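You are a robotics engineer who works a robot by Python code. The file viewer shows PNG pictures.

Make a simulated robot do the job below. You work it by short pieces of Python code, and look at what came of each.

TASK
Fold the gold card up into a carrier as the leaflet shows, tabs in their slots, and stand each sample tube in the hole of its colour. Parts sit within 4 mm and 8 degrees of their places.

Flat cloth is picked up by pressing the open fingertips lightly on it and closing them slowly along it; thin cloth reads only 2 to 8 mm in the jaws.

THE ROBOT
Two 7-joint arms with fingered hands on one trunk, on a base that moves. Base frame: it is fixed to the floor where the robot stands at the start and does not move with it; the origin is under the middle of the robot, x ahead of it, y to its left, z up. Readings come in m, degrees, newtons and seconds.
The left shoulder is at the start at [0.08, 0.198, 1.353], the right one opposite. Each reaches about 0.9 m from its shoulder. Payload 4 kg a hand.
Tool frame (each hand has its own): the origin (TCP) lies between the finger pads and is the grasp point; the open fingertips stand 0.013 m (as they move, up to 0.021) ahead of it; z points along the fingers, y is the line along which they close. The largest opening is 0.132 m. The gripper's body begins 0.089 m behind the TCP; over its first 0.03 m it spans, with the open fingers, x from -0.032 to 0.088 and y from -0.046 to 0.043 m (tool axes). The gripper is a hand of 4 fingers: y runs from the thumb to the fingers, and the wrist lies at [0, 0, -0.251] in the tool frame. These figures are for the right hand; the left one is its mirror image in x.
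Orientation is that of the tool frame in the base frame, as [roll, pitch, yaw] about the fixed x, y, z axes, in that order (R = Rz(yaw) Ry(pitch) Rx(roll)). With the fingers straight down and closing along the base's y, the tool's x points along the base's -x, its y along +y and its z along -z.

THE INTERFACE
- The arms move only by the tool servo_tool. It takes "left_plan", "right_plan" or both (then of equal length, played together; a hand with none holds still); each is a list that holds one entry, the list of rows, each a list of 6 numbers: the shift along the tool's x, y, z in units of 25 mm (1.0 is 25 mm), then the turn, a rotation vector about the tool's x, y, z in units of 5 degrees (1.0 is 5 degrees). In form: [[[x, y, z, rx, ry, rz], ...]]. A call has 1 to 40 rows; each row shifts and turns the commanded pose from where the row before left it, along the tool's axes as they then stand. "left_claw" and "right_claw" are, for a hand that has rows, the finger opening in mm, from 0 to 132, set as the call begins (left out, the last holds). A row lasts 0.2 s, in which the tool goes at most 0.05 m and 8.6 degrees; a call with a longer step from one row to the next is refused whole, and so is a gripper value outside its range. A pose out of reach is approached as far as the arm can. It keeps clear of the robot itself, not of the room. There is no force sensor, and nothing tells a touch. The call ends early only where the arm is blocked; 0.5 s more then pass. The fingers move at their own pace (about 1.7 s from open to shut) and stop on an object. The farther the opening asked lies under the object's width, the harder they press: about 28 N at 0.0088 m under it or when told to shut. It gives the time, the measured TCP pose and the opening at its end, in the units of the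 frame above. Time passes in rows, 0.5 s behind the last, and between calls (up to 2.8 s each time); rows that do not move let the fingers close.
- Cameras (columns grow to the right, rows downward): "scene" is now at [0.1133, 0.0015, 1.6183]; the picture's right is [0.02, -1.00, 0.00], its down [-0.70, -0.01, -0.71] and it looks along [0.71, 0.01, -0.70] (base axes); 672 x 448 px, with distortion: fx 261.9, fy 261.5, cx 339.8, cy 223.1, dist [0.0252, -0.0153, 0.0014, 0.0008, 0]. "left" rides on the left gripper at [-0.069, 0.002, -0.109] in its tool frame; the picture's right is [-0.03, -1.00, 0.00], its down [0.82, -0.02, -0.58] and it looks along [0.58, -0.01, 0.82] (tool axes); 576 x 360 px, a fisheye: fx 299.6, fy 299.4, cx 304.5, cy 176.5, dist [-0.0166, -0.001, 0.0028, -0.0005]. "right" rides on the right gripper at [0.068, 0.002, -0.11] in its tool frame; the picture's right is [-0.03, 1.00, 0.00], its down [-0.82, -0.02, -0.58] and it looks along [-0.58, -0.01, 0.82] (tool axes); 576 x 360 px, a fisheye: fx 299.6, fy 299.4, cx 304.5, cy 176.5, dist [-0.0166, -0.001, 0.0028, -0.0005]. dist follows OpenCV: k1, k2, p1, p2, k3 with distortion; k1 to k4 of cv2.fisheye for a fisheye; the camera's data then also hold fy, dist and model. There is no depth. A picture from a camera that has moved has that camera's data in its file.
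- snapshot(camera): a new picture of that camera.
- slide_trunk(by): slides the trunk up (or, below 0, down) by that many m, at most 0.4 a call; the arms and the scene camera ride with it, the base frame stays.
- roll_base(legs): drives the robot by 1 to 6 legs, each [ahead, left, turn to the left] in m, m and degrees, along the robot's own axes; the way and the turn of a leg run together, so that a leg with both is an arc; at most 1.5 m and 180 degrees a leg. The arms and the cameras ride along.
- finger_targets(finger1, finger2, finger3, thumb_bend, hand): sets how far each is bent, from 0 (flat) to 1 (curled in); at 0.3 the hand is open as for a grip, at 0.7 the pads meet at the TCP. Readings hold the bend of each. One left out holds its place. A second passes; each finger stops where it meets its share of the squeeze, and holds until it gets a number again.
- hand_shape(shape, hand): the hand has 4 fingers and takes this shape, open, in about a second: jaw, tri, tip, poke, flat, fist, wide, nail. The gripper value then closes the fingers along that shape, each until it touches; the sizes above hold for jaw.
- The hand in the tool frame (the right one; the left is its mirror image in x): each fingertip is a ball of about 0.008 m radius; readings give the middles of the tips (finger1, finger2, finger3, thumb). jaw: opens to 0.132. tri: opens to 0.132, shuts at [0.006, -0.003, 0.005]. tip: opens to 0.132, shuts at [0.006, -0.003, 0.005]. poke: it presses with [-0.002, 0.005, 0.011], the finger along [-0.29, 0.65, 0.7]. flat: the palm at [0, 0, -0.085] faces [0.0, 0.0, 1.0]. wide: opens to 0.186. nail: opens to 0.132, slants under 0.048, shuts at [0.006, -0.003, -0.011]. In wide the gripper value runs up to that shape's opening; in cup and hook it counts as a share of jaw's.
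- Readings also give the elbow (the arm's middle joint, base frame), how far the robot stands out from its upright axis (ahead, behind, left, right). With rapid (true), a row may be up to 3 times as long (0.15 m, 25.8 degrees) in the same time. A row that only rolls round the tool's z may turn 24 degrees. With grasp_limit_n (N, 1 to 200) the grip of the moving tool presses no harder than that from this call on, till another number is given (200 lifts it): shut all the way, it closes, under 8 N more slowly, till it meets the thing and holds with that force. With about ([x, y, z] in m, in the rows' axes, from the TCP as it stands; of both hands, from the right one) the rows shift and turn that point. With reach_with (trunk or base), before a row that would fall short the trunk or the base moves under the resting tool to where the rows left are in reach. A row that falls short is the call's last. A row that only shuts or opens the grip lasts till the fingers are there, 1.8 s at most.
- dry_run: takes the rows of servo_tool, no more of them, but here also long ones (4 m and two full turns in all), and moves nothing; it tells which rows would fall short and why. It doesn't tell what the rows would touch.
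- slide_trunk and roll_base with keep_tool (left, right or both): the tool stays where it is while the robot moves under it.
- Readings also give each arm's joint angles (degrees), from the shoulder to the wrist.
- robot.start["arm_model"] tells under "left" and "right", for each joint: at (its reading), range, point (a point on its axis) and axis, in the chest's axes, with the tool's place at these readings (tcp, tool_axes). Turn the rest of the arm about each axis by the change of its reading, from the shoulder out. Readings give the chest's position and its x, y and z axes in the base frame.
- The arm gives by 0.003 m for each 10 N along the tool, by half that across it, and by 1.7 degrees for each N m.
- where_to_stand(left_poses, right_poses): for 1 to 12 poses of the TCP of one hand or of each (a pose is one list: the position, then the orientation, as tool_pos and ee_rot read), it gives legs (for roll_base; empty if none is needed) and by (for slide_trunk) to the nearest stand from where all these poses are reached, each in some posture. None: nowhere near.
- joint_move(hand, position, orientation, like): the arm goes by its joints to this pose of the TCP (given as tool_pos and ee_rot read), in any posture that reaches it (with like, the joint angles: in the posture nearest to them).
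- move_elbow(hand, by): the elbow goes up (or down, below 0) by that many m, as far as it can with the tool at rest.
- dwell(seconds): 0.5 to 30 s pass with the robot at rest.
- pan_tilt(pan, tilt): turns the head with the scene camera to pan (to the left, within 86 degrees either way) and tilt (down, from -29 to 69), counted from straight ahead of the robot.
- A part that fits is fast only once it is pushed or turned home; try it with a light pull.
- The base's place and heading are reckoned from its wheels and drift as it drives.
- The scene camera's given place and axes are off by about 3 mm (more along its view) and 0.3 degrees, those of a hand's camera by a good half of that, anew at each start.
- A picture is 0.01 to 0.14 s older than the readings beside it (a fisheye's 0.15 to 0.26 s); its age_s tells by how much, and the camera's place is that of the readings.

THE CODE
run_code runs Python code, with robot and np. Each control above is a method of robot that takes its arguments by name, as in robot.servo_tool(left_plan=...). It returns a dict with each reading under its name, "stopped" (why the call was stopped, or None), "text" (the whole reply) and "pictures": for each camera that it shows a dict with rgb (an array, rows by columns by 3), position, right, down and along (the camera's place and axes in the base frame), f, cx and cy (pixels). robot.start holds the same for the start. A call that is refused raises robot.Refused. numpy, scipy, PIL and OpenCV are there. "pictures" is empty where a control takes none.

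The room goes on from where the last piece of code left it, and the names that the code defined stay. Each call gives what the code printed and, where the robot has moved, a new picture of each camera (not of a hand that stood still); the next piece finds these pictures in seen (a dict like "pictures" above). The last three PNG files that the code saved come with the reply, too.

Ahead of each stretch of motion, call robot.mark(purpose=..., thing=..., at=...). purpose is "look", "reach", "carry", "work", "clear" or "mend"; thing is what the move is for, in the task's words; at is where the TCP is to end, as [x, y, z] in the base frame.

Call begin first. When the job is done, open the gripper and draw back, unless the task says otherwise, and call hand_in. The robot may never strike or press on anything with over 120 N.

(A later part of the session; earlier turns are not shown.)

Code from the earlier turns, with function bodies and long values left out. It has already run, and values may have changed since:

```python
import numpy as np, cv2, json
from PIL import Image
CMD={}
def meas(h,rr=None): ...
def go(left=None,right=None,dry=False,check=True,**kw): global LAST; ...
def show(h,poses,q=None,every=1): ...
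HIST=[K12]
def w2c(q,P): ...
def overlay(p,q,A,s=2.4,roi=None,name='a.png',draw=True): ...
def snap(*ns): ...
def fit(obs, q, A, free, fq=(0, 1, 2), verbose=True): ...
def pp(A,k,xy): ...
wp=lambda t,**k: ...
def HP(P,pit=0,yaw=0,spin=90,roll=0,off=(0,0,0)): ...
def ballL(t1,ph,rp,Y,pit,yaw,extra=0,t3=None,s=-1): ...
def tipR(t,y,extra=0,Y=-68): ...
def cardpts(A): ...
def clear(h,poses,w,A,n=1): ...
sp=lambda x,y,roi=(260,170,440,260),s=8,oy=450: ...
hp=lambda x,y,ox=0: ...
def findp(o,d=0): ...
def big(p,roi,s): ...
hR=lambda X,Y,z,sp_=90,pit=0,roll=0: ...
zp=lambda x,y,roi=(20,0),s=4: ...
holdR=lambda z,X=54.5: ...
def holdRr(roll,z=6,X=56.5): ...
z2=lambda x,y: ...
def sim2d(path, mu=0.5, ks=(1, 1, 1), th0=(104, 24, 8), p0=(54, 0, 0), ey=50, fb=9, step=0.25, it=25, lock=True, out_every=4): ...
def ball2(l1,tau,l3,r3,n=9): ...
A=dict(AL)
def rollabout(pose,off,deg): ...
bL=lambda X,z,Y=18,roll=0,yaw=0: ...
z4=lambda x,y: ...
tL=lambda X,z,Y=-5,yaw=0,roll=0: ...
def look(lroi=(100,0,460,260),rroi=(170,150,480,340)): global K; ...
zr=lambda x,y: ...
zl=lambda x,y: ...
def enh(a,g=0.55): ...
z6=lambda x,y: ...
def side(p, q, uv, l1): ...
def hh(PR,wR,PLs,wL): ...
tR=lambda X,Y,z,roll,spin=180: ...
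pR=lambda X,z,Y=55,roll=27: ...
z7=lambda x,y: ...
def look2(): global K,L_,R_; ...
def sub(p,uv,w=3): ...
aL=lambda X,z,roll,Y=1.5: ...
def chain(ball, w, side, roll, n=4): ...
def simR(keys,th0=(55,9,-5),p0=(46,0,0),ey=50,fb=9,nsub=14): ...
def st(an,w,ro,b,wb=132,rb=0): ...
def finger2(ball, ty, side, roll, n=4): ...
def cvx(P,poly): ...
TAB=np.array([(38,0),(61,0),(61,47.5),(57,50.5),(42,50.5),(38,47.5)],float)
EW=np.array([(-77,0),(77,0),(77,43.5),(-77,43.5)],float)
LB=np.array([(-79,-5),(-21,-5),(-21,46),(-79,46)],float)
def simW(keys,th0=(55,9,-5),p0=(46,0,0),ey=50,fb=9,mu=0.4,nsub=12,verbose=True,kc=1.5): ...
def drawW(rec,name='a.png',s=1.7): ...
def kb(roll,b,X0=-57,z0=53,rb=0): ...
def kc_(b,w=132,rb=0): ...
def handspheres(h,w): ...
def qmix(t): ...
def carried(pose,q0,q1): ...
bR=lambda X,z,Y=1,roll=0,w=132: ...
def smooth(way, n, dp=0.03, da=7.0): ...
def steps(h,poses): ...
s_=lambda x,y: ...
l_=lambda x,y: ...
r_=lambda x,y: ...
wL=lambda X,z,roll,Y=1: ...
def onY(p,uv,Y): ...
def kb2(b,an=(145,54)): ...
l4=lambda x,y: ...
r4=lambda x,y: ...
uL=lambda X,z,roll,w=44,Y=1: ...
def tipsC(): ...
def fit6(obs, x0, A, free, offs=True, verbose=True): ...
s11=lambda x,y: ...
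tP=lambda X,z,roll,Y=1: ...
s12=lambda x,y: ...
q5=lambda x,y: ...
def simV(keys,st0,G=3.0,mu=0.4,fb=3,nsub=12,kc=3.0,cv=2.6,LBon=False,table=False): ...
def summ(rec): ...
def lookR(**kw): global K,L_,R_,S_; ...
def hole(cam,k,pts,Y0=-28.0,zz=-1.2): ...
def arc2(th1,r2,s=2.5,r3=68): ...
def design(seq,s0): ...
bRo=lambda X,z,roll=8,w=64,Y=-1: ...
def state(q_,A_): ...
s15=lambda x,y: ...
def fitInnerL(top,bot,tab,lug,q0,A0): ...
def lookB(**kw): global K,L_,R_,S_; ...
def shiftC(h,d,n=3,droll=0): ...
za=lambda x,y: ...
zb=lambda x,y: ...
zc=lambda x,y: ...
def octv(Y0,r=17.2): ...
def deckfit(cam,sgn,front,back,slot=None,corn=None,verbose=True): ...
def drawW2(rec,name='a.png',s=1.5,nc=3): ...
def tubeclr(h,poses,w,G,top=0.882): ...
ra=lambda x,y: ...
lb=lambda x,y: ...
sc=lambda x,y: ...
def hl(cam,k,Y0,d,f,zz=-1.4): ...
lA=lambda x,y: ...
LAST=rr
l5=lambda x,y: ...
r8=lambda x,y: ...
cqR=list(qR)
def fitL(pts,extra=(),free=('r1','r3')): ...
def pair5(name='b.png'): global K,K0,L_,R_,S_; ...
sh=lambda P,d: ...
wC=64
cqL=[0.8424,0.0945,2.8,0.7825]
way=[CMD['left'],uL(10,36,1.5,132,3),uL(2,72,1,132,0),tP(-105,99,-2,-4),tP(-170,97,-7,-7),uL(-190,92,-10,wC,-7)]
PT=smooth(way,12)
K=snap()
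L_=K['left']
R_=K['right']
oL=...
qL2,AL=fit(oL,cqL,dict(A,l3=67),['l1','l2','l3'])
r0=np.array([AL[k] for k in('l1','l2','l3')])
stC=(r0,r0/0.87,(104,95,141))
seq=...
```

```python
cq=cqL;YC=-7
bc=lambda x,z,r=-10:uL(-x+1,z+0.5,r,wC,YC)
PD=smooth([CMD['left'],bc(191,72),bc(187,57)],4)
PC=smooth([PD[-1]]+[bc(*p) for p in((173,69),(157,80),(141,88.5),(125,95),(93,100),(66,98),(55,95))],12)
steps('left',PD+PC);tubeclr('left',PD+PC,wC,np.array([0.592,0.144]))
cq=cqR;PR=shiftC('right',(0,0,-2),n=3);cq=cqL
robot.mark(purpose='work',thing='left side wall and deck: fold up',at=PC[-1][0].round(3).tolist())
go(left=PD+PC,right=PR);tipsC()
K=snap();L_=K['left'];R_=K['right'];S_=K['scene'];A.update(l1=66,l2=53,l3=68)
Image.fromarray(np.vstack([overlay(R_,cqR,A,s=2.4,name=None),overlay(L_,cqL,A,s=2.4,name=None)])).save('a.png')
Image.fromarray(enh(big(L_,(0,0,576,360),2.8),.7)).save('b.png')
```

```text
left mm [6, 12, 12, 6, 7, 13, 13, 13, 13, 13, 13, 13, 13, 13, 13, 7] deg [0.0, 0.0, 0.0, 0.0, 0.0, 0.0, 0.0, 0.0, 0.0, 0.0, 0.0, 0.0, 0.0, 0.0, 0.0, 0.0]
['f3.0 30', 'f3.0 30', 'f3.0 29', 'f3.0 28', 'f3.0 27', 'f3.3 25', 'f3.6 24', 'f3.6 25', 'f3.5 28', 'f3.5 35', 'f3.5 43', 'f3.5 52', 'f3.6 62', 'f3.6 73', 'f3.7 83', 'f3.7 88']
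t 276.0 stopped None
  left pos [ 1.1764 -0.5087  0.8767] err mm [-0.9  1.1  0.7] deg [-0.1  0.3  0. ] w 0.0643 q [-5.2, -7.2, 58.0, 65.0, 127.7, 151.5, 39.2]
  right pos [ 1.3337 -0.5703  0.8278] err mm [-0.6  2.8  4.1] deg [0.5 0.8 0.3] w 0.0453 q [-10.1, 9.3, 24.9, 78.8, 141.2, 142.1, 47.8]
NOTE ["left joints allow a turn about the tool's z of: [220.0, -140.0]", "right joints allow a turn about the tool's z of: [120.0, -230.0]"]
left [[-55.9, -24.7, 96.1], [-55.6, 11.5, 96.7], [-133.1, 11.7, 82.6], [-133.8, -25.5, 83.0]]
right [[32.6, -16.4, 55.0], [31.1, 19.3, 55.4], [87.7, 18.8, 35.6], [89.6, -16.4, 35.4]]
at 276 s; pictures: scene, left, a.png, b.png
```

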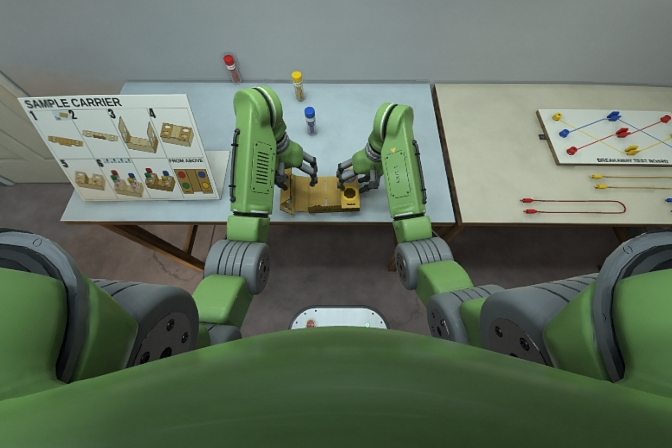

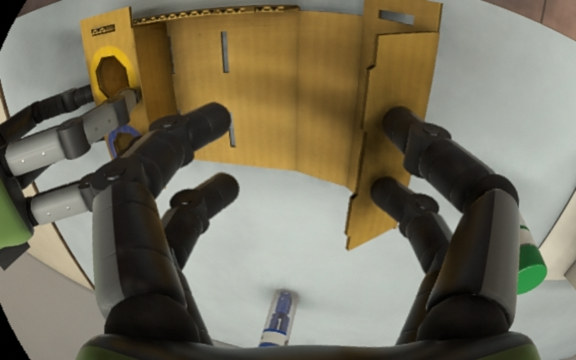

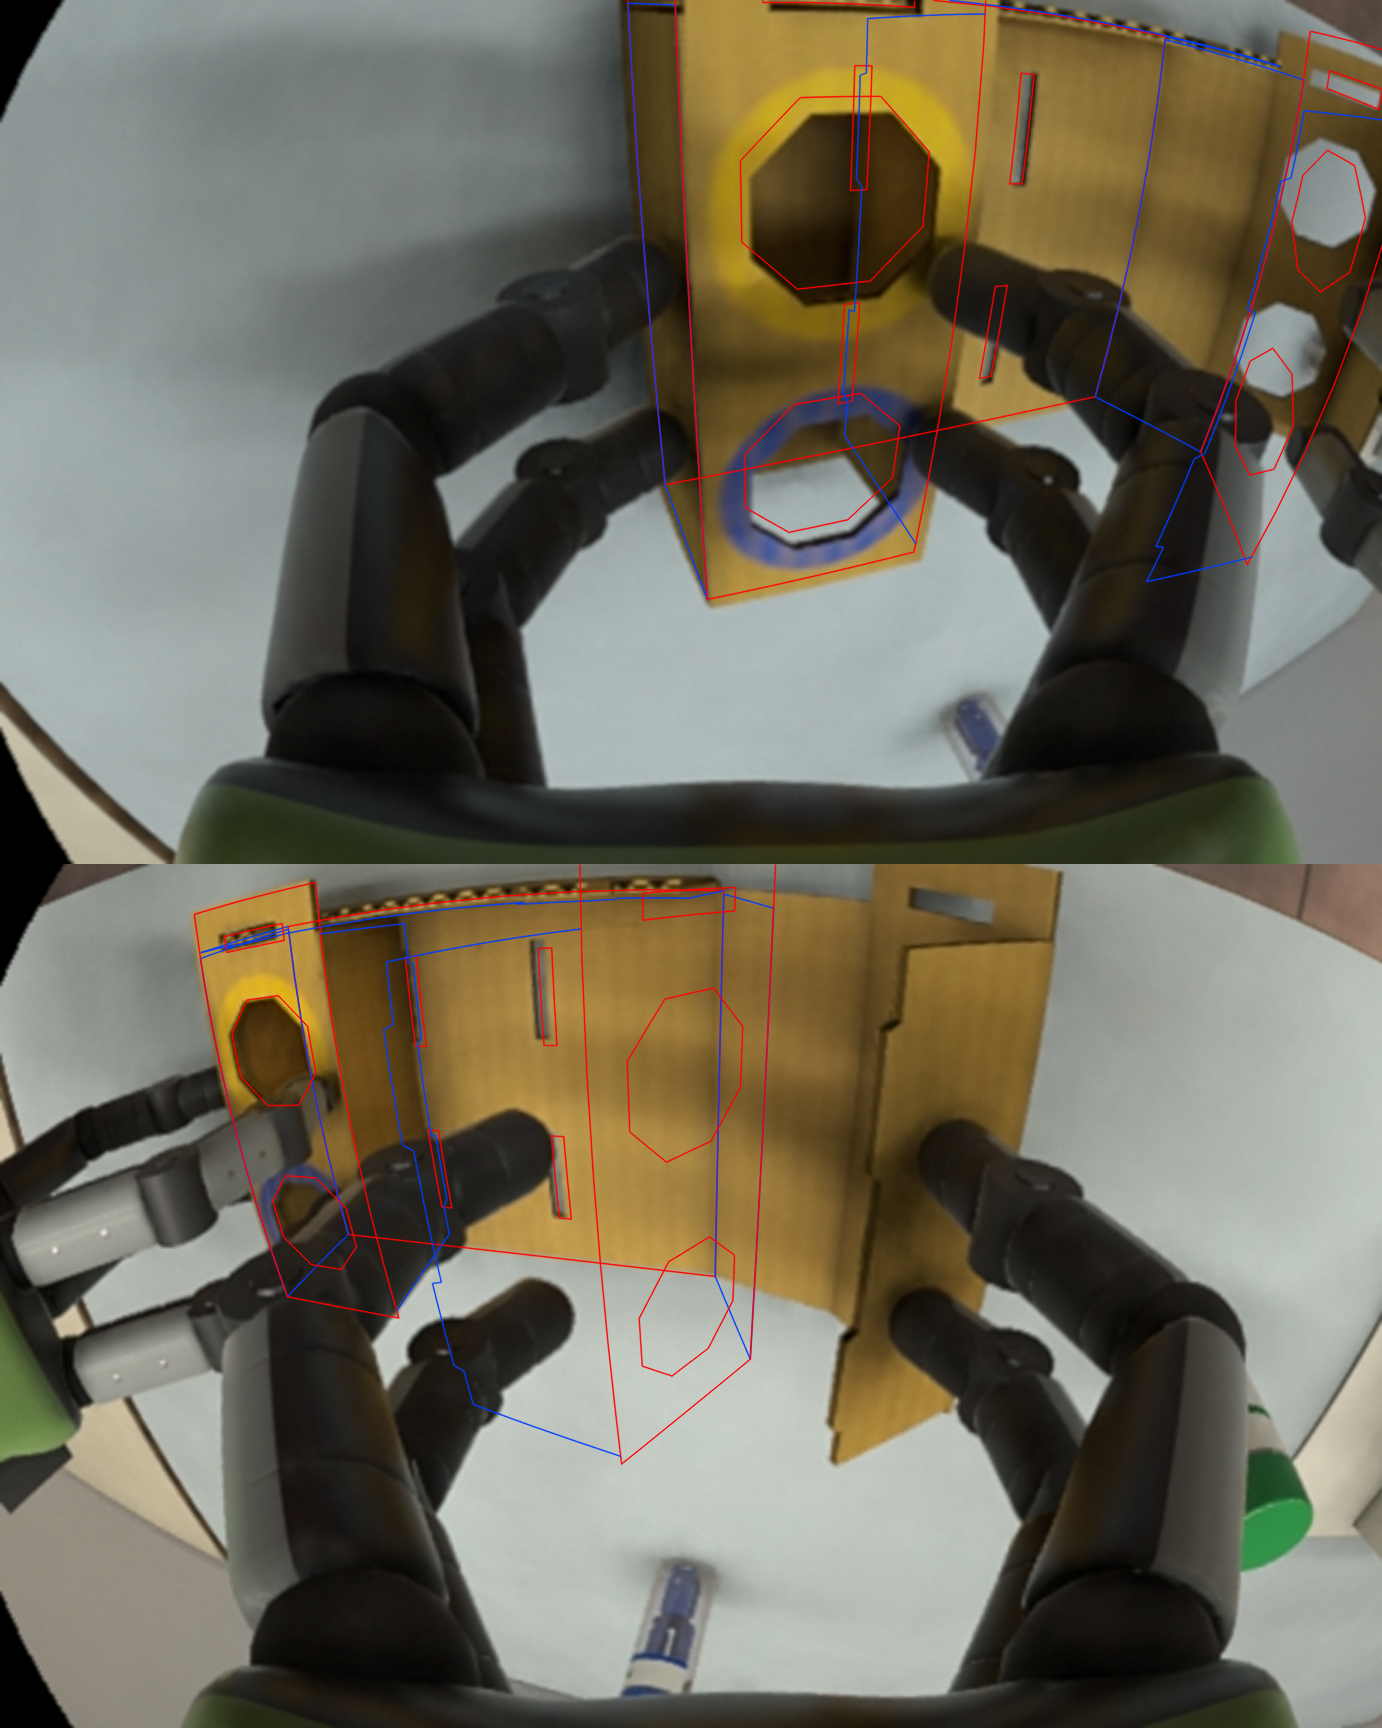

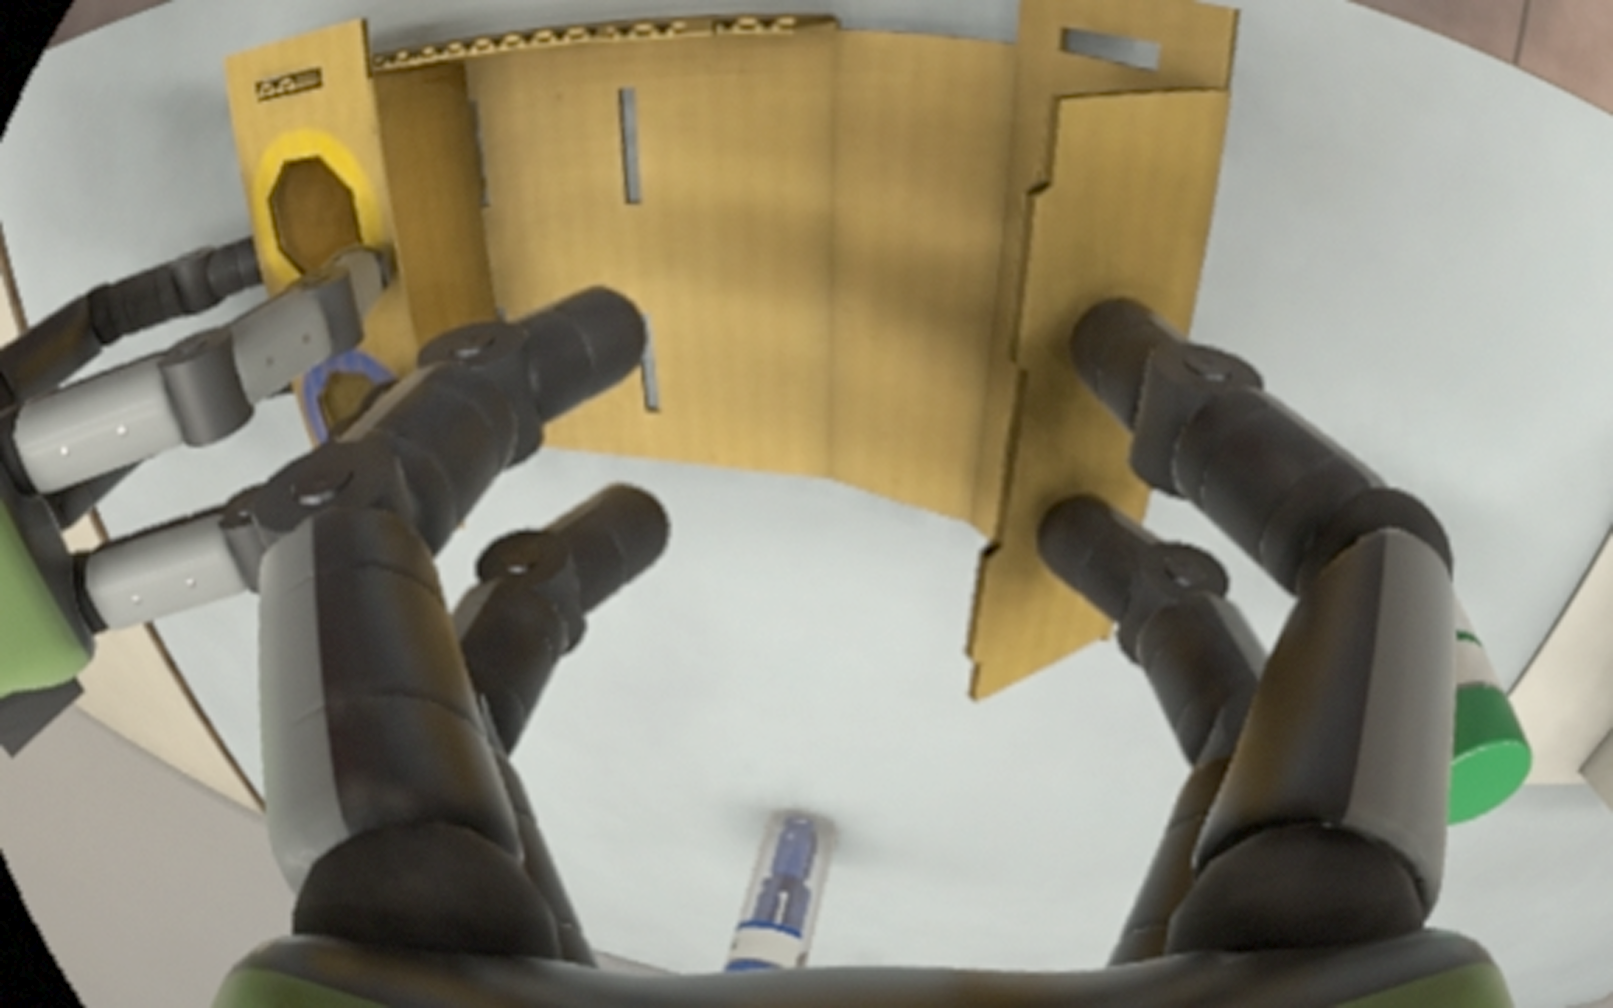

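```python
oL=[(L_,'base',(-77,-62.5,1.4),l_(837,29)),(L_,'base',(-77,63.5,1.4),l_(831,478)),(L_,'l1',(44.3,-62.5,1.4),l_(1018,43)),(L_,'l1',(44.3,63.5,1.4),l_(968,521)),
 (L_,'base',(-21.8,-46.5,1.4),l_(618,89)),(L_,'base',(-26.2,-46.5,1.4),l_(635,88)),(L_,'base',(-26.2,-15.5,1.4),l_(641,204)),(L_,'base',(-26.2,46.5,1.4),l_(661,411)),
 (L_,'l3',(0,-62,-1.4),l_(1227,89)),(L_,'l2',(53.7,-77,-1.4),l_(1239,9)),(L_,'l3',(43.5,-60,-1.4),l_(1059,98)),(L_,'l3',(43.5,60,-1.4),l_(977,701)),(L_,'l3',(0,62,-1.4),l_(1108,634)),(L_,'r2',(53.7,-77,-1.4),l_(361,19))]
qL2,AL=fit(oL,cqL,dict(A,l1=25,l2=38,l3=75),['l1','l2','l3'])
print([pp(AL,k,xy)[0,[0,2]].round(1) for k,xy in(('l1',(44.3,0)),('l2',(53.7,0)),('l3',(46.5,0)))])
T,R=meas('left');b=w2c(qL2,T+np.array(LAST['left_fingertips'])@R.T);print(b.round(1))
O=pp(AL,'l3',(0,0))[0];d=pp(AL,'l3',(1,0))[0]-O;print('s,n',(b[2:]-O)@d,(b[2:]-O)@np.cross(d,[0,1,0]))
# replay in the model with less friction
pth=[(191,72),(187,57),(173,69),(157,80),(141,88.5),(125,95),(108,98),(93,100),(80,99),(66,98),(55,95)]
for mu in (0.2,0.35):
    print(mu);stX,rec=simV([kc_((x,z+1),64,10) for x,z in pth],stC,mu=mu,nsub=8,LBon=True);summ(rec[2:]);print(stX[1]*.87)
```

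```text
[0.844  0.0931 3.048  0.7825] {'e': 89.0, 'r1': 91.0, 'r2': 88.0, 'r3': 93.0, 'l1': 16.3, 'l2': 33.9, 'l3': 86.8} res [[-0.6, -0.6], [-0.8, -0.1], [0.8, -0.3], [1.0, -0.5], [0.2, 1.5], [-0.2, 1.6], [0.1, 1.0], [-0.5, -0.0], [1.4, 0.9], [-0.0, -0.2], [0.2, -1.0], [-1.9, 2.3], [0.4, -0.4], [-1.5, -0.6]]
[array([-119.5,   12.5]), array([-153.9,   53.7]), array([-119.8,   85.4])]
[[ -57.6  -22.9   96.1]
 [ -57.1   13.3   96.7]
 [-134.6   13.8   82.6]
 [-135.5  -23.4   83. ]]
s,n [33.7675 33.3947] [7.9801 8.8805]
0.2
  b [157.  81.] th [19. 25. 65.] hinge [157.  52.] tip [142.  96.] [(0, 2, 27, 0.7)]
  b [141.  90.] th [25. 31. 67.] hinge [147.  63.] tip [122. 102.] [(0, 2, 25, 0.9)]
  b [125.  96.] th [29. 36. 70.] hinge [138.  70.] tip [105. 103.] [(0, 2, 27, 1.2)]
  b [108.  99.] th [30. 42. 76.] hinge [132.  73.] tip [92. 98.] [(0, 2, 33, 1.4)]
  b [ 93. 101.] th [31. 44. 80.] hinge [129.  74.] tip [87. 94.] [(0, 2, 43, 1.3)]
  b [ 80. 100.] th [16. 23. 67.] hinge [161.  47.] tip [148.  91.] [(13, 2, 38, 0.6)]
  b [66. 99.] th [17. 31. 75.] hinge [155.  53.] tip [129.  92.] [(13, 2, 31, 1.4)]
  b [55. 96.] th [16. 40. 84.] hinge [150.  57.] tip [114.  87.] [(13, 2, 28, 2.3)]
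[ 9.2715 14.9199 61.1149]
0.35
  b [157.  81.] th [19. 25. 65.] hinge [157.  52.] tip [142.  96.] [(0, 2, 27, 0.7)]
  b [141.  90.] th [25. 31. 67.] hinge [147.  63.] tip [122. 102.] [(0, 2, 25, 0.9)]
  b [125.  96.] th [32. 36. 68.] hinge [136.  73.] tip [103. 105.] [(0, 2, 23, 1.0)]
  b [108.  99.] th [35. 42. 71.] hinge [125.  78.] tip [ 85. 102.] [(0, 2, 25, 1.3)]
  b [ 93. 101.] th [36. 45. 75.] hinge [121.  79.] tip [78. 97.] [(0, 2, 34, 1.3)]
  b [ 80. 100.] th [36. 49. 79.] hinge [117.  80.] tip [73. 93.] [(0, 2, 41, 1.3)]
  b [66. 99.] th [20. 32. 70.] hinge [151.  58.] tip [126.  97.] [(13, 2, 26, 1.2)]
  b [55. 96.] th [17. 43. 79.] hinge [146.  60.] tip [111.  90.] [(13, 2, 23, 2.3)]
[ 9.2715 18.3606 61.1149]
at 276 s; pictures: none, as the robot has not moved
```

```python
def keyO(o,r,w,dr=1.7):
    a=np.radians(r);sp=w+16;k=kc_((o[0]-sp*np.cos(a),o[1]+sp*np.sin(a)),w,r);k[:,2]-=dr;return k
st2=((16,34,85),np.array((10,19,63))/0.87,(104,95,141))
enc=[(135,83,10),(160,74,16),(177,55,24),(172,30,30),(156,42,36),(138,58,42),(118,68,45),(98,71,45),(80,68,45),(79,56,45),(83,46,44),(84.5,40,39),(84.5,38,32),(84.5,37,25),(84.5,36,19),(84.5,35,13),(84.5,33,8),(85,27,4),(85.5,21,2),(86.5,18,2)]
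for w in(54,):
  for mu in(0.2,0.5):
    print('w',w,'mu',mu);stX,rec=simV([keyO(e[:2],e[2],w) for e in enc],st2,mu=mu,nsub=6,LBon=True);summ(rec)
    if mu==0.2: drawW2(rec[1:],nc=4,s=1.15)
```

```text
w 54 mu 0.2
  b [93. 93.] th [14. 25. 69.] hinge [162.  44.] tip [147.  89.] [(13, 2, 28, 0.2)]
  b [113.  83.] th [12. 22. 66.] hinge [165.  40.] tip [157.  85.] []
  b [111.  65.] th [12. 21. 65.] hinge [165.  39.] tip [158.  85.] []
  b [99. 83.] th [21. 24. 65.] hinge [157.  53.] tip [141.  97.] [(13, 1, 45, 0.4)]
  b [ 86. 105.] th [34. 30. 65.] hinge [137.  73.] tip [108. 109.] [(13, 1, 40, 0.9)]
  b [ 69. 117.] th [48. 35. 65.] hinge [113.  86.] tip [ 73. 111.] [(13, 1, 35, 1.3)]
  b [ 49. 120.] th [65. 35. 64.] hinge [87. 93.] tip [ 42. 105.] [(13, 1, 30, 1.6)]
  b [ 31. 117.] th [81. 35. 64.] hinge [60. 92.] tip [13. 91.] [(13, 1, 23, 1.9)]
  b [ 30. 105.] th [89. 31. 64.] hinge [50. 91.] tip [ 4. 87.] [(13, 1, 9, 2.5)]
  b [33. 95.] th [92. 31. 67.] hinge [47. 90.] tip [ 1. 82.] [(0, 2, 13, 1.5), (13, 0, 44, 1.8)]
  b [30. 84.] th [90. 49. 72.] hinge [37. 80.] tip [-3. 57.] [(0, 2, 4, 6.6), (13, 0, 40, 4.7)]
  b [25. 75.] th [89. 61. 72.] hinge [31. 71.] tip [-4. 40.] [(0, 2, 1, 9.1), (13, 0, 38, 8.3)]
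  b [21. 67.] th [89. 71. 68.] hinge [27. 62.] tip [-4. 28.] [(0, 2, 0, 6.1), (13, 0, 37, 5.9)]
  b [18. 59.] th [90. 79. 66.] hinge [25. 55.] tip [-2. 17.] [(0, 2, 0, 3.2), (13, 0, 36, 2.5)]
  b [16. 51.] th [90. 85. 66.] hinge [24. 49.] tip [1. 9.] [(0, 2, 2, 3.5), (13, 0, 35, 3.0)]
  b [15. 43.] th [89. 90. 66.] hinge [24. 44.] tip [5. 2.] [(0, 2, 4, 5.3), (13, 0, 33, 4.7)]
  b [15. 32.] th [89. 87. 88.] hinge [24. 48.] tip [19.  1.] [(0, 2, 16, 4.6)]
  b [16. 23.] th [89. 87. 91.] hinge [24. 48.] tip [22.  1.] [(0, 2, 24, 3.3)]
  b [17. 20.] th [89. 88. 93.] hinge [24. 47.] tip [24.  1.] [(0, 2, 26, 3.2)]
w 54 mu 0.5
  b [93. 93.] th [ 8. 26. 75.] hinge [165.  37.] tip [150.  81.] [(13, 2, 36, 0.6)]
  b [113.  83.] th [ 8. 21. 66.] hinge [168.  32.] tip [164.  79.] []
  b [111.  65.] th [10. 21. 66.] hinge [167.  35.] tip [162.  82.] [(13, 1, 53, 0.1)]
  b [99. 83.] th [21. 24. 65.] hinge [157.  53.] tip [141.  97.] [(13, 1, 45, 0.5)]
  b [ 86. 105.] th [34. 30. 65.] hinge [137.  73.] tip [108. 109.] [(13, 1, 40, 0.9)]
  b [ 69. 117.] th [47. 37. 65.] hinge [112.  86.] tip [ 72. 110.] [(13, 1, 36, 1.5)]
  b [ 49. 120.] th [63. 38. 65.] hinge [86. 92.] tip [ 41. 103.] [(13, 1, 30, 1.8)]
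  b [ 31. 117.] th [80. 38. 64.] hinge [59. 91.] tip [13. 89.] [(13, 1, 23, 2.2)]
  b [ 30. 105.] th [89. 33. 64.] hinge [49. 90.] tip [ 3. 84.] [(13, 1, 9, 3.1)]
  b [33. 95.] th [91. 30. 71.] hinge [48. 90.] tip [ 3. 81.] [(0, 2, 14, 2.0), (13, 0, 44, 2.9)]
  b [30. 84.] th [89. 41. 89.] hinge [43. 85.] tip [ 7. 56.] [(0, 2, 10, 7.2), (13, 0, 40, 5.9)]
  b [25. 75.] th [89. 51. 93.] hinge [36. 78.] tip [ 9. 41.] [(0, 2, 9, 9.4), (13, 0, 38, 8.3)]
  b [21. 67.] th [89. 62. 93.] hinge [31. 71.] tip [10. 29.] [(0, 2, 7, 8.7), (13, 0, 37, 8.8)]
  b [18. 59.] th [89. 70. 90.] hinge [27. 63.] tip [11. 20.] [(0, 2, 7, 8.3), (13, 0, 36, 9.2)]
  b [16. 51.] th [89. 79. 84.] hinge [25. 55.] tip [11. 11.] [(0, 2, 6, 6.9), (13, 0, 35, 8.1)]
  b [15. 43.] th [89. 87. 78.] hinge [24. 47.] tip [12.  2.] [(0, 2, 6, 4.7), (13, 0, 33, 5.4)]
  b [15. 32.] th [89. 87. 87.] hinge [24. 48.] tip [19.  1.] [(0, 2, 16, 5.3)]
  b [16. 23.] th [89. 87. 91.] hinge [24. 48.] tip [22.  1.] [(0, 2, 24, 3.4)]
  b [17. 20.] th [89. 89. 92.] hinge [24. 46.] tip [24. -0.] [(0, 2, 25, 2.7)]
at 276 s; pictures: a.png
```

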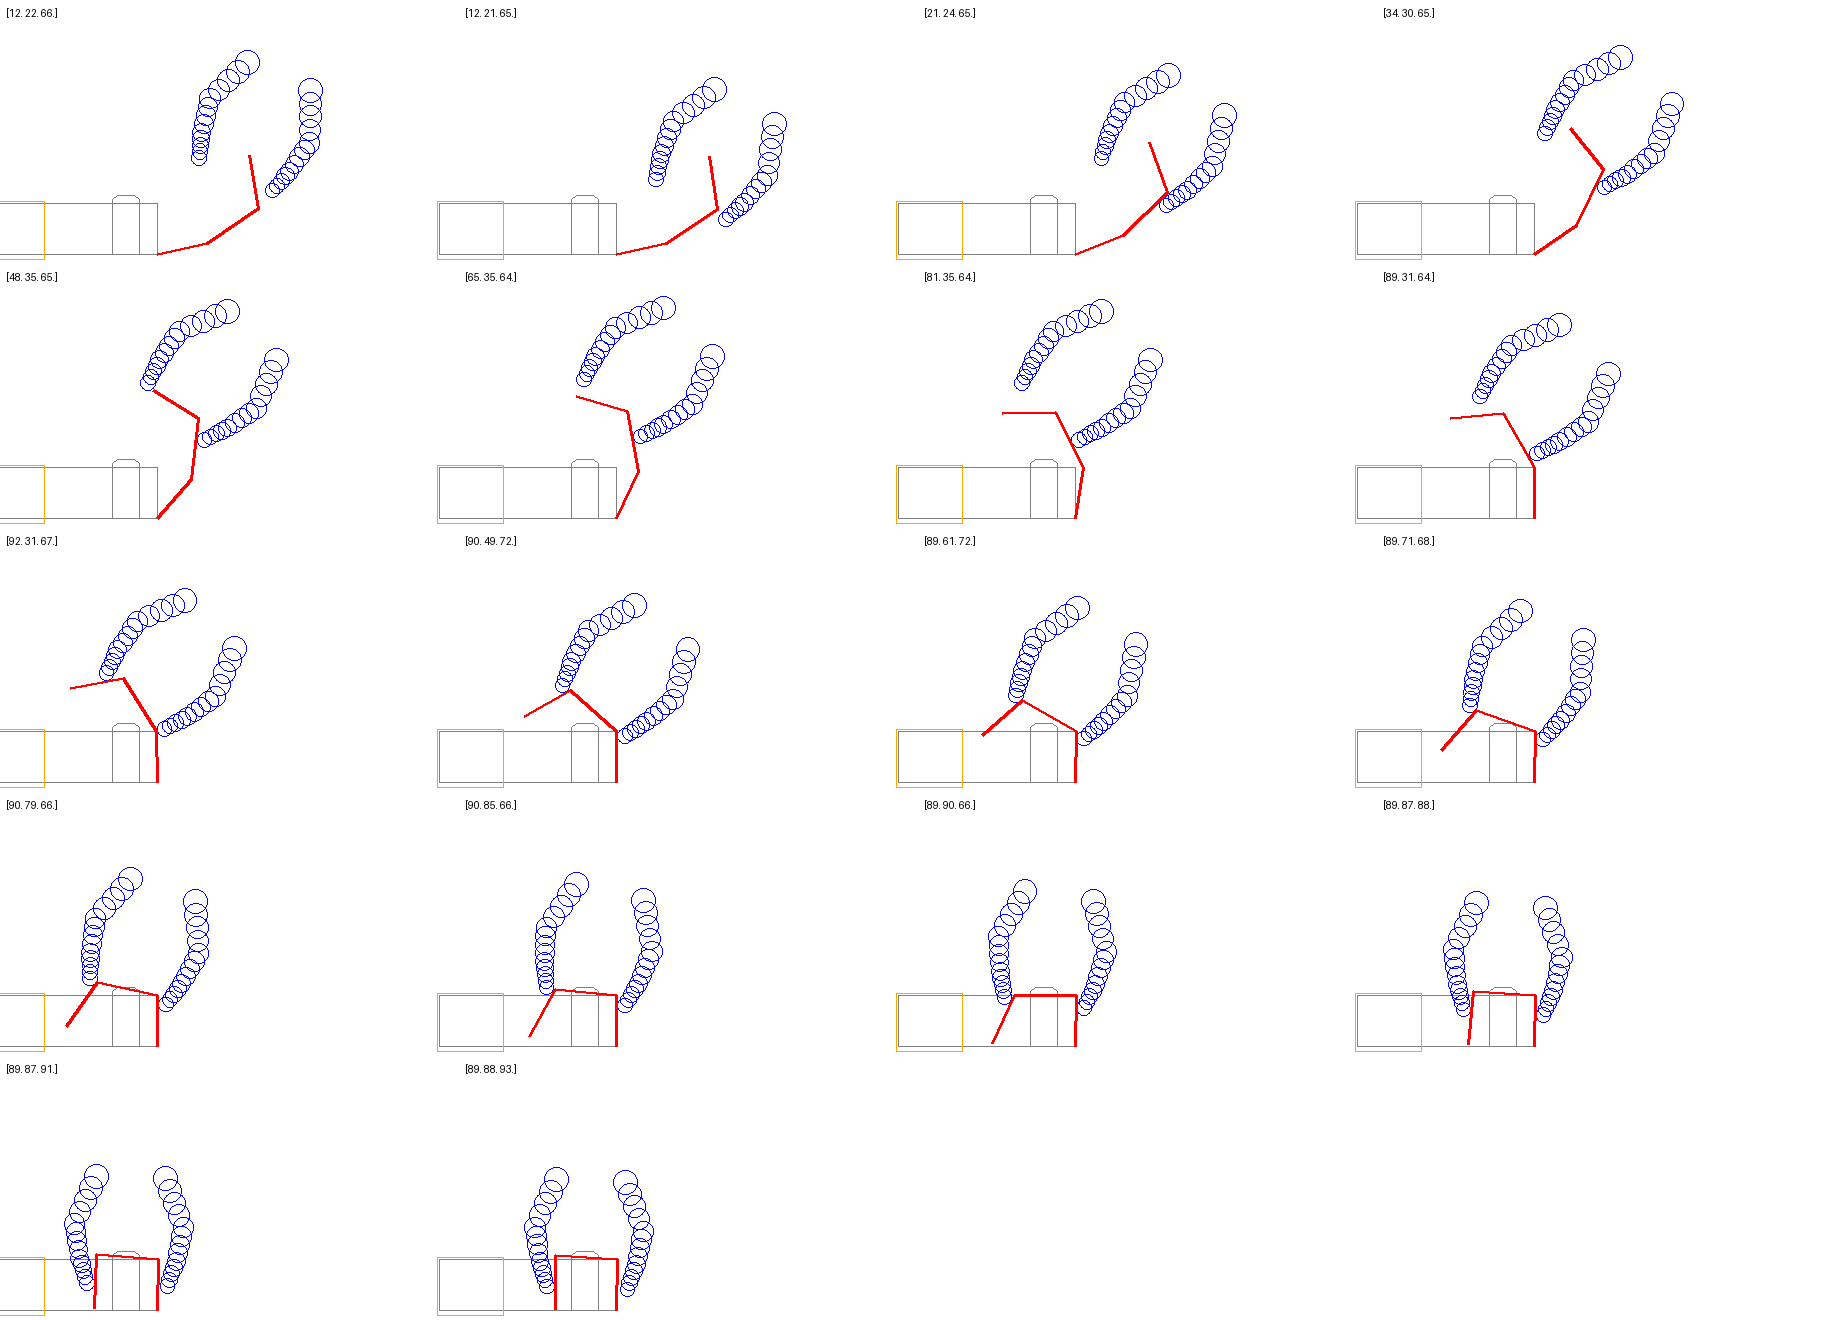

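```python
print(enc, st2)
print(tipsC())
```

```text
[(135, 83, 10), (160, 74, 16), (177, 55, 24), (172, 30, 30), (156, 42, 36), (138, 58, 42), (118, 68, 45), (98, 71, 45), (80, 68, 45), (79, 56, 45), (83, 46, 44), (84.5, 40, 39), (84.5, 38, 32), (84.5, 37, 25), (84.5, 36, 19), (84.5, 35, 13), (84.5, 33, 8), (85, 27, 4), (85.5, 21, 2), (86.5, 18, 2)] ((16, 34, 85), array([11.4943, 21.8391, 72.4138]), (104, 95, 141))
left [[-55.9, -24.7, 96.1], [-55.6, 11.5, 96.7], [-133.1, 11.7, 82.6], [-133.8, -25.5, 83.0]]
right [[32.6, -16.4, 55.0], [31.1, 19.3, 55.4], [87.7, 18.8, 35.6], [89.6, -16.4, 35.4]]
None
at 276 s; pictures: none, as the robot has not moved
```

```python
print(A,cq,cqL,cqR,TAB,EW,LB)
K=snap();L_=K['left'];R_=K['right'];S_=K['scene']
Image.fromarray(enh(big(L_,(0,0,576,360),2.4),.6)).save('a.png')
Image.fromarray(enh(big(R_,(0,0,576,360),2.4),.7)).save('b.png')
Image.fromarray(big(S_,(0,0,672,448),2)).save('c.png')
```

```text
{'e': 89, 'r1': 91, 'r2': 88, 'r3': 93, 'l1': 66, 'l2': 53, 'l3': 68} [0.8424, 0.0945, 2.8, 0.7825] [0.8424, 0.0945, 2.8, 0.7825] [np.float64(0.8451486289743385), np.float64(0.09086813584038878), np.float64(2.9733365996763896), 0.7825] [[38.   0. ]
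 [61.   0. ]
 [61.  47.5]
 [57.  50.5]
 [42.  50.5]
 [38.  47.5]] [[-77.    0. ]
 [ 77.    0. ]
 [ 77.   43.5]
 [-77.   43.5]] [[-79.  -5.]
 [-21.  -5.]
 [-21.  46.]
 [-79.  46.]]
at 276 s; pictures: a.png, b.png, c.png
```

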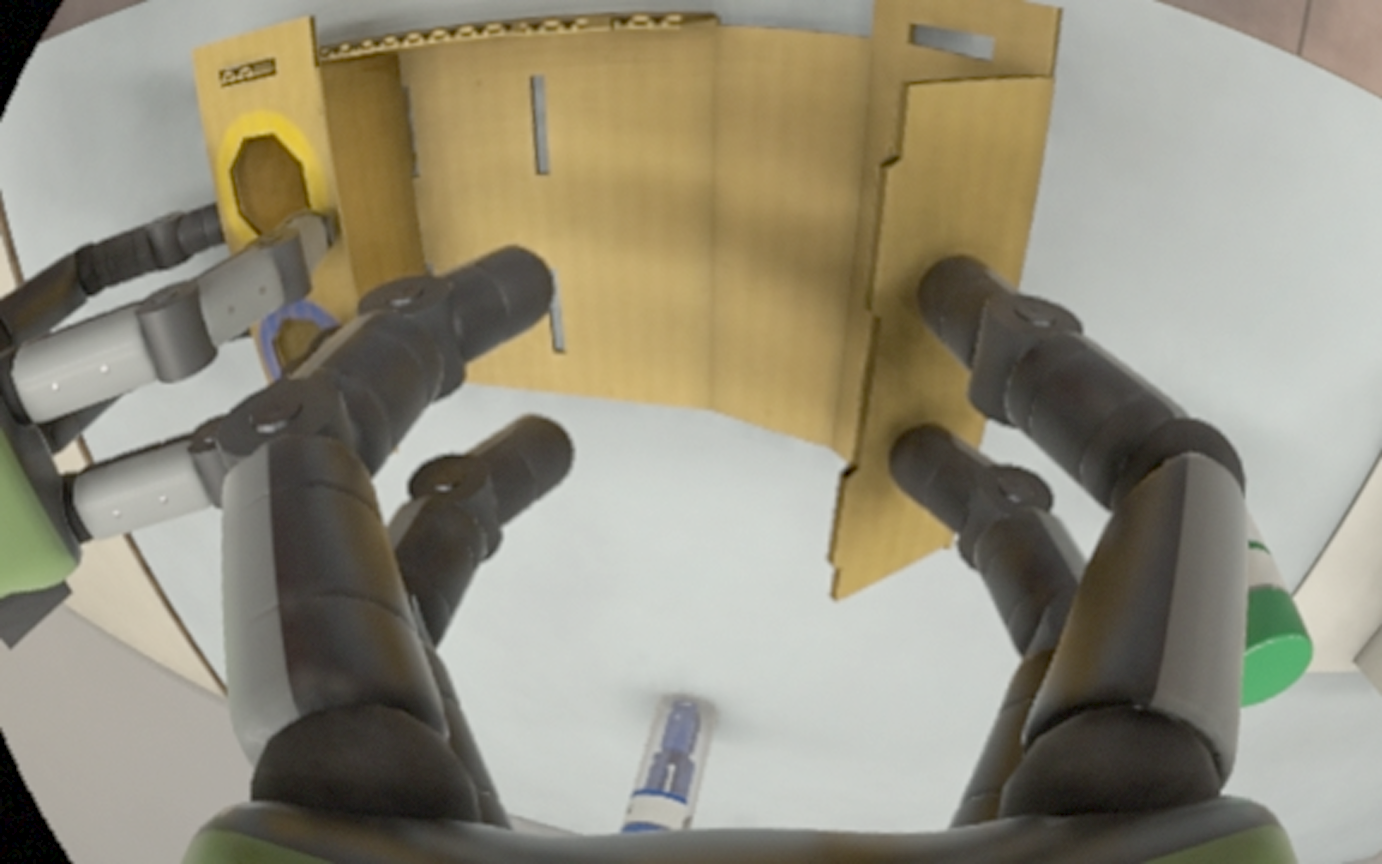

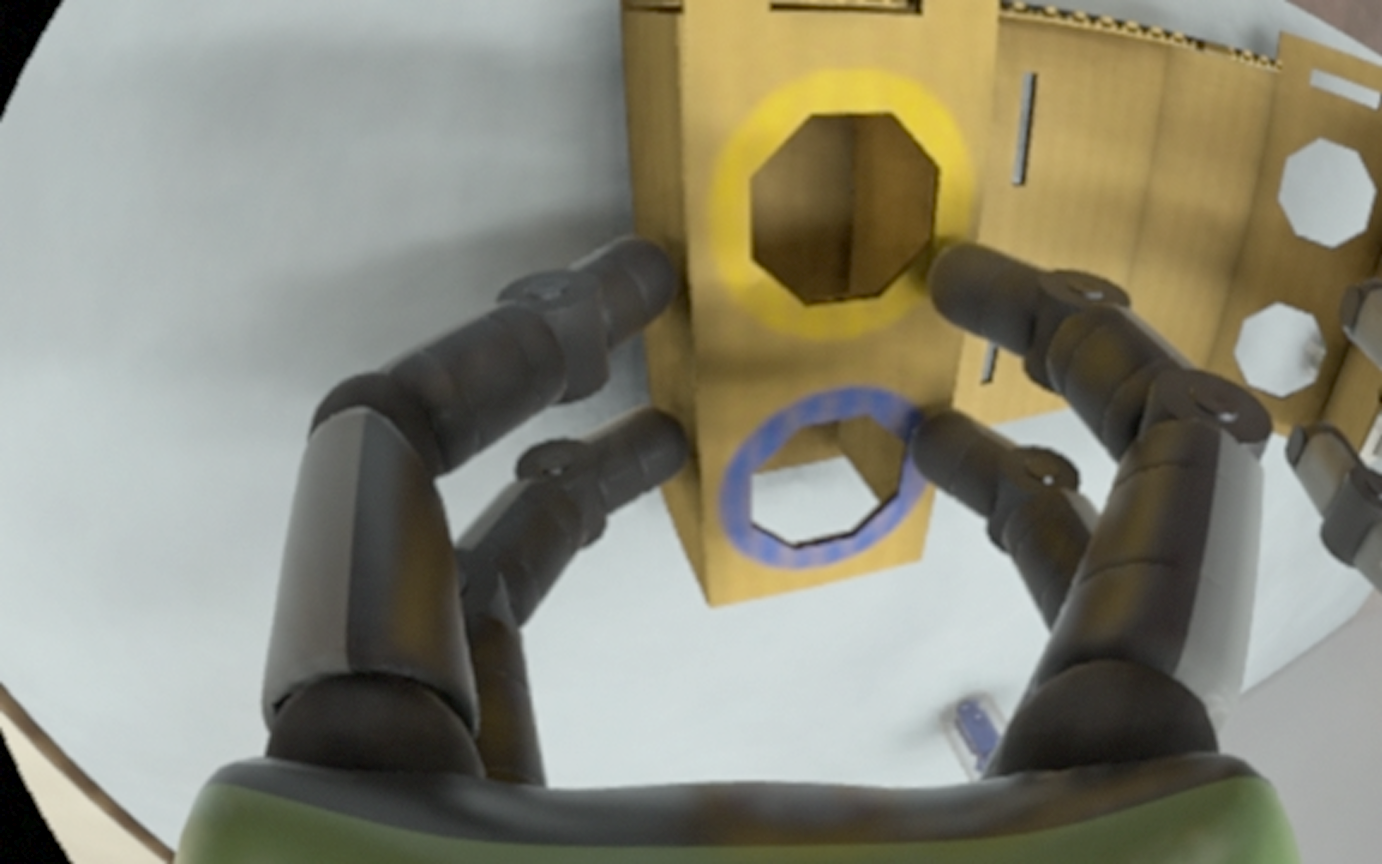

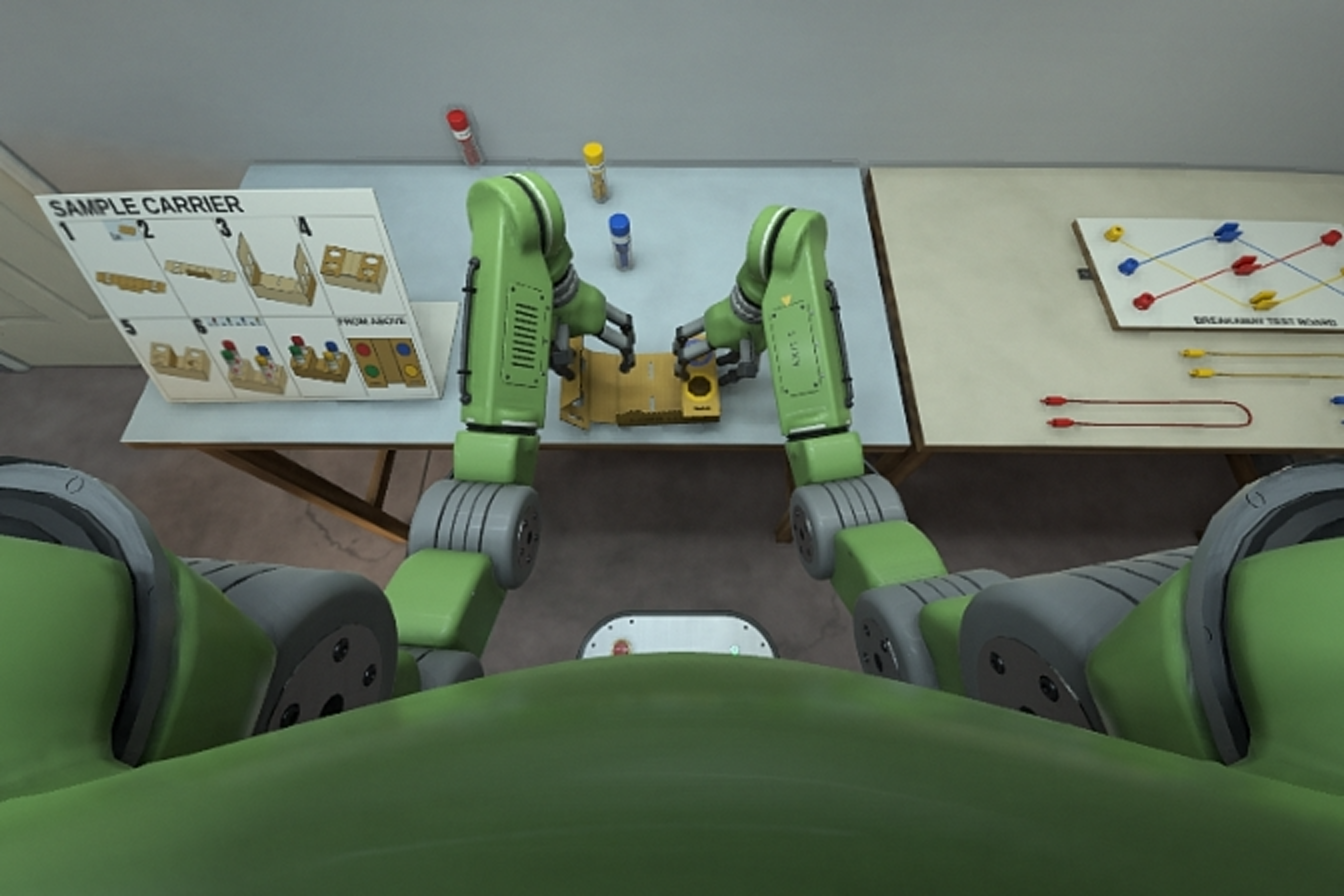

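```python
import time
keys=[keyO((x,z),r,54) for x,z,r in enc]
st,rec=simV(keys,st2,mu=0.3,nsub=8)
summ(rec);drawW2(rec,'a.png',s=1.0,nc=4)
def oL(x,z,r,w,Y=-7): return HP([-x,Y,z],0,0,270,-r,off=(0,-(w/2+8)/1000,0.005))
cq=cqL
P=[oL(x,z,r,54) for x,z,r in enc]
for p in P[:1]: print(w2c(cq,p[0]+np.array([[0,.035,.005],[0,-.035,.005]])@p[1].T))
print(w2c(cq,CMD['left'][0]),w2c(cq,P[0][0]))
show('left',P)
tubeclr('left',P,54,np.array([0.592,0.144]))
tubeclr('left',P,54,np.array([0.602,0.140]))
hh([CMD['right']]*len(P),50,P,54)
```

```text
  b [93. 93.] th [12. 26. 71.] hinge [163.  42.] tip [148.  86.] [(13, 2, 31, 0.4)]
  b [113.  83.] th [12. 21. 66.] hinge [165.  38.] tip [158.  84.] []
  b [111.  65.] th [11. 21. 65.] hinge [166.  38.] tip [160.  84.] []
  b [99. 83.] th [21. 24. 65.] hinge [157.  53.] tip [141.  97.] [(13, 1, 45, 0.4)]
  b [ 86. 105.] th [34. 30. 65.] hinge [137.  73.] tip [108. 109.] [(13, 1, 40, 0.9)]
  b [ 69. 117.] th [48. 36. 64.] hinge [113.  86.] tip [ 73. 111.] [(13, 1, 36, 1.3)]
  b [ 49. 120.] th [64. 36. 64.] hinge [86. 93.] tip [ 42. 105.] [(13, 1, 30, 1.6)]
  b [ 31. 117.] th [81. 36. 64.] hinge [60. 92.] tip [13. 91.] [(13, 1, 23, 2.0)]
  b [ 30. 105.] th [89. 32. 64.] hinge [50. 90.] tip [ 4. 86.] [(13, 1, 9, 2.6)]
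  b [33. 95.] th [91. 30. 69.] hinge [48. 90.] tip [ 2. 81.] [(0, 2, 13, 1.7), (13, 0, 44, 2.2)]
  b [30. 84.] th [89. 43. 87.] hinge [42. 84.] tip [ 5. 55.] [(0, 2, 9, 7.8), (13, 0, 40, 6.2)]
  b [25. 75.] th [89. 54. 90.] hinge [35. 77.] tip [ 7. 40.] [(0, 2, 7, 10.5), (13, 0, 38, 9.4)]
  b [21. 67.] th [89. 64. 90.] hinge [30. 69.] tip [ 8. 28.] [(0, 2, 6, 9.8), (13, 0, 37, 10.0)]
  b [18. 59.] th [89. 72. 86.] hinge [27. 61.] tip [ 9. 18.] [(0, 2, 5, 9.1), (13, 0, 36, 10.1)]
  b [16. 51.] th [89. 81. 80.] hinge [25. 53.] tip [ 9. 10.] [(0, 2, 5, 6.9), (13, 0, 35, 8.0)]
  b [15. 43.] th [89. 89. 73.] hinge [24. 46.] tip [9. 1.] [(0, 2, 5, 4.6), (13, 0, 33, 4.8)]
  b [15. 32.] th [89. 87. 88.] hinge [24. 48.] tip [19.  1.] [(0, 2, 16, 4.7)]
  b [16. 23.] th [89. 87. 91.] hinge [24. 48.] tip [22.  1.] [(0, 2, 24, 3.3)]
  b [17. 20.] th [89. 88. 92.] hinge [24. 47.] tip [24.  0.] [(0, 2, 26, 3.1)]
[[ -66.0635   -7.       95.1554]
 [-135.       -7.       83.    ]]
[-94.2606  -7.      93.4781] [-101.4      -7.       94.0017]
[0.741 0.083 0.877] [ -4.  -8.  58.  65. 128. 151.  38.] 0.0001 [ 0.68 -0.21  1.02] [0.7  0.08 1.12]
[0.715 0.081 0.871] [  3.  -8.  56.  67. 135. 151.  34.] 0.0 [ 0.66 -0.21  1.02] [0.65 0.08 1.11]
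[0.696 0.08  0.856] [ 10.  -6.  49.  69. 145. 149.  32.] 0.0001 [ 0.65 -0.22  1.01] [0.59 0.08 1.09]
[0.699 0.08  0.834] [ 13.  -2.  40.  71. 155. 144.  34.] 0.0 [ 0.64 -0.22  0.99] [0.57 0.07 1.05]
[0.712 0.081 0.849] [ 14.  -1.  38.  72. 160. 146.  34.] 0.0 [ 0.64 -0.22  0.99] [0.56 0.07 1.05]
[0.728 0.082 0.868] [ 14.   6.  24.  82. 163. 151.  34.] 0.0002 [ 0.64 -0.21  0.97] [0.56 0.07 1.05]
[0.746 0.083 0.879] [ 13.  23. -12. 104. 163. 154.  36.] 0.0089 [ 0.64 -0.21  0.96] [0.57 0.07 1.06]
[0.766 0.084 0.882] [ 11.  23. -12. 105. 163. 151.  41.] 0.0228 [ 0.64 -0.21  0.96] [0.59 0.08 1.06]
[0.784 0.085 0.879] [  8.  23. -12. 106. 163. 148.  46.] 0.0385 [ 0.65 -0.21  0.96] [0.61 0.08 1.06]
[0.785 0.085 0.867] [  8.  22. -12. 105. 163. 145.  46.] 0.0483 [ 0.65 -0.21  0.95] [0.61 0.08 1.05]
[0.782 0.085 0.856] [  8.  22. -12. 104. 163. 143.  46.] 0.0466 [ 0.65 -0.22  0.95] [0.61 0.08 1.04]
[0.782 0.085 0.848] [  6.  22. -12. 104. 163. 143.  47.] 0.0163 [ 0.66 -0.21  0.95] [0.62 0.08 1.04]
[0.785 0.085 0.843] [  2.  22. -11. 106. 157. 145.  47.] 0.0001 [ 0.66 -0.21  0.96] [0.65 0.08 1.06]
[0.788 0.085 0.839] [ -2.  22. -11. 106. 146. 149.  46.] 0.0 [ 0.67 -0.21  0.96] [0.68 0.08 1.07]
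[0.79  0.085 0.835] [ -6.  23. -10. 106. 138. 152.  44.] 0.0 [ 0.68 -0.2   0.96] [0.71 0.08 1.07]
[0.791 0.085 0.83 ] [ -9.  24. -10. 105. 129. 154.  43.] 0.0 [ 0.69 -0.2   0.96] [0.73 0.08 1.08]
[0.792 0.085 0.825] [-12.  24. -10. 104. 122. 156.  42.] 0.0 [ 0.7  -0.2   0.96] [0.76 0.08 1.07]
[0.792 0.085 0.817] [-14.  25. -11. 102. 119. 155.  43.] 0.0 [ 0.7  -0.2   0.96] [0.77 0.08 1.07]
[0.792 0.085 0.81 ] [-15.  25. -11. 101. 118. 153.  45.] 0.0 [ 0.71 -0.2   0.96] [0.78 0.08 1.06]
[0.791 0.085 0.807] [-15.  25. -11. 101. 119. 151.  46.] 0.0001 [ 0.71 -0.2   0.96] [0.78 0.08 1.06]
['f3.8 83', 'f3.8 56', 'f3.8 36', 'palm 28', 'palm 35', 'palm 45', 'palm 58', 'palm 73', 'palm 83', 'palm 76', 'palm 69', 'palm 76', 'palm 89', 'palm 103', 'palm 114', 'f3.8 121', 'f3.8 125', 'f3.8 128', 'f3.8 129', 'f3.8 128']
['f3.8 73', 'f3.8 46', 'f3.8 27', 'palm 21', 'palm 27', 'palm 38', 'palm 50', 'palm 65', 'palm 75', 'palm 67', 'palm 61', 'palm 66', 'palm 80', 'palm 93', 'palm 104', 'f3.8 110', 'f3.8 114', 'f3.8 117', 'f3.8 118', 'f3.8 117']
0:f2.8/f2.4 87 | 1:f2.8/f2.3 115 | 2:f2.6/f2.0 136 | 3:f2.4/f2.0 134 | 4:f2.6/f2.0 122 | 5:f2.8/f2.0 109 | 6:f2.8/f2.0 94 | 7:f2.8/f2.0 75 | 8:f2.8/f2.0 57 | 9:f2.8/f2.0 53 | 10:f2.7/f2.0 56 | 11:f2.6/f2.0 53 | 12:f2.5/f2.0 48 | 13:f2.4/f2.0 44 | 14:f2.6/f2.4 40 | 15:f2.5/f2.4 36 | 16:f2.8/f2.8 31 | 17:f2.6/f2.8 27 | 18:f2.5/f2.8 26 | 19:f2.4/f2.8 27
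at 276 s; pictures: a.png
```

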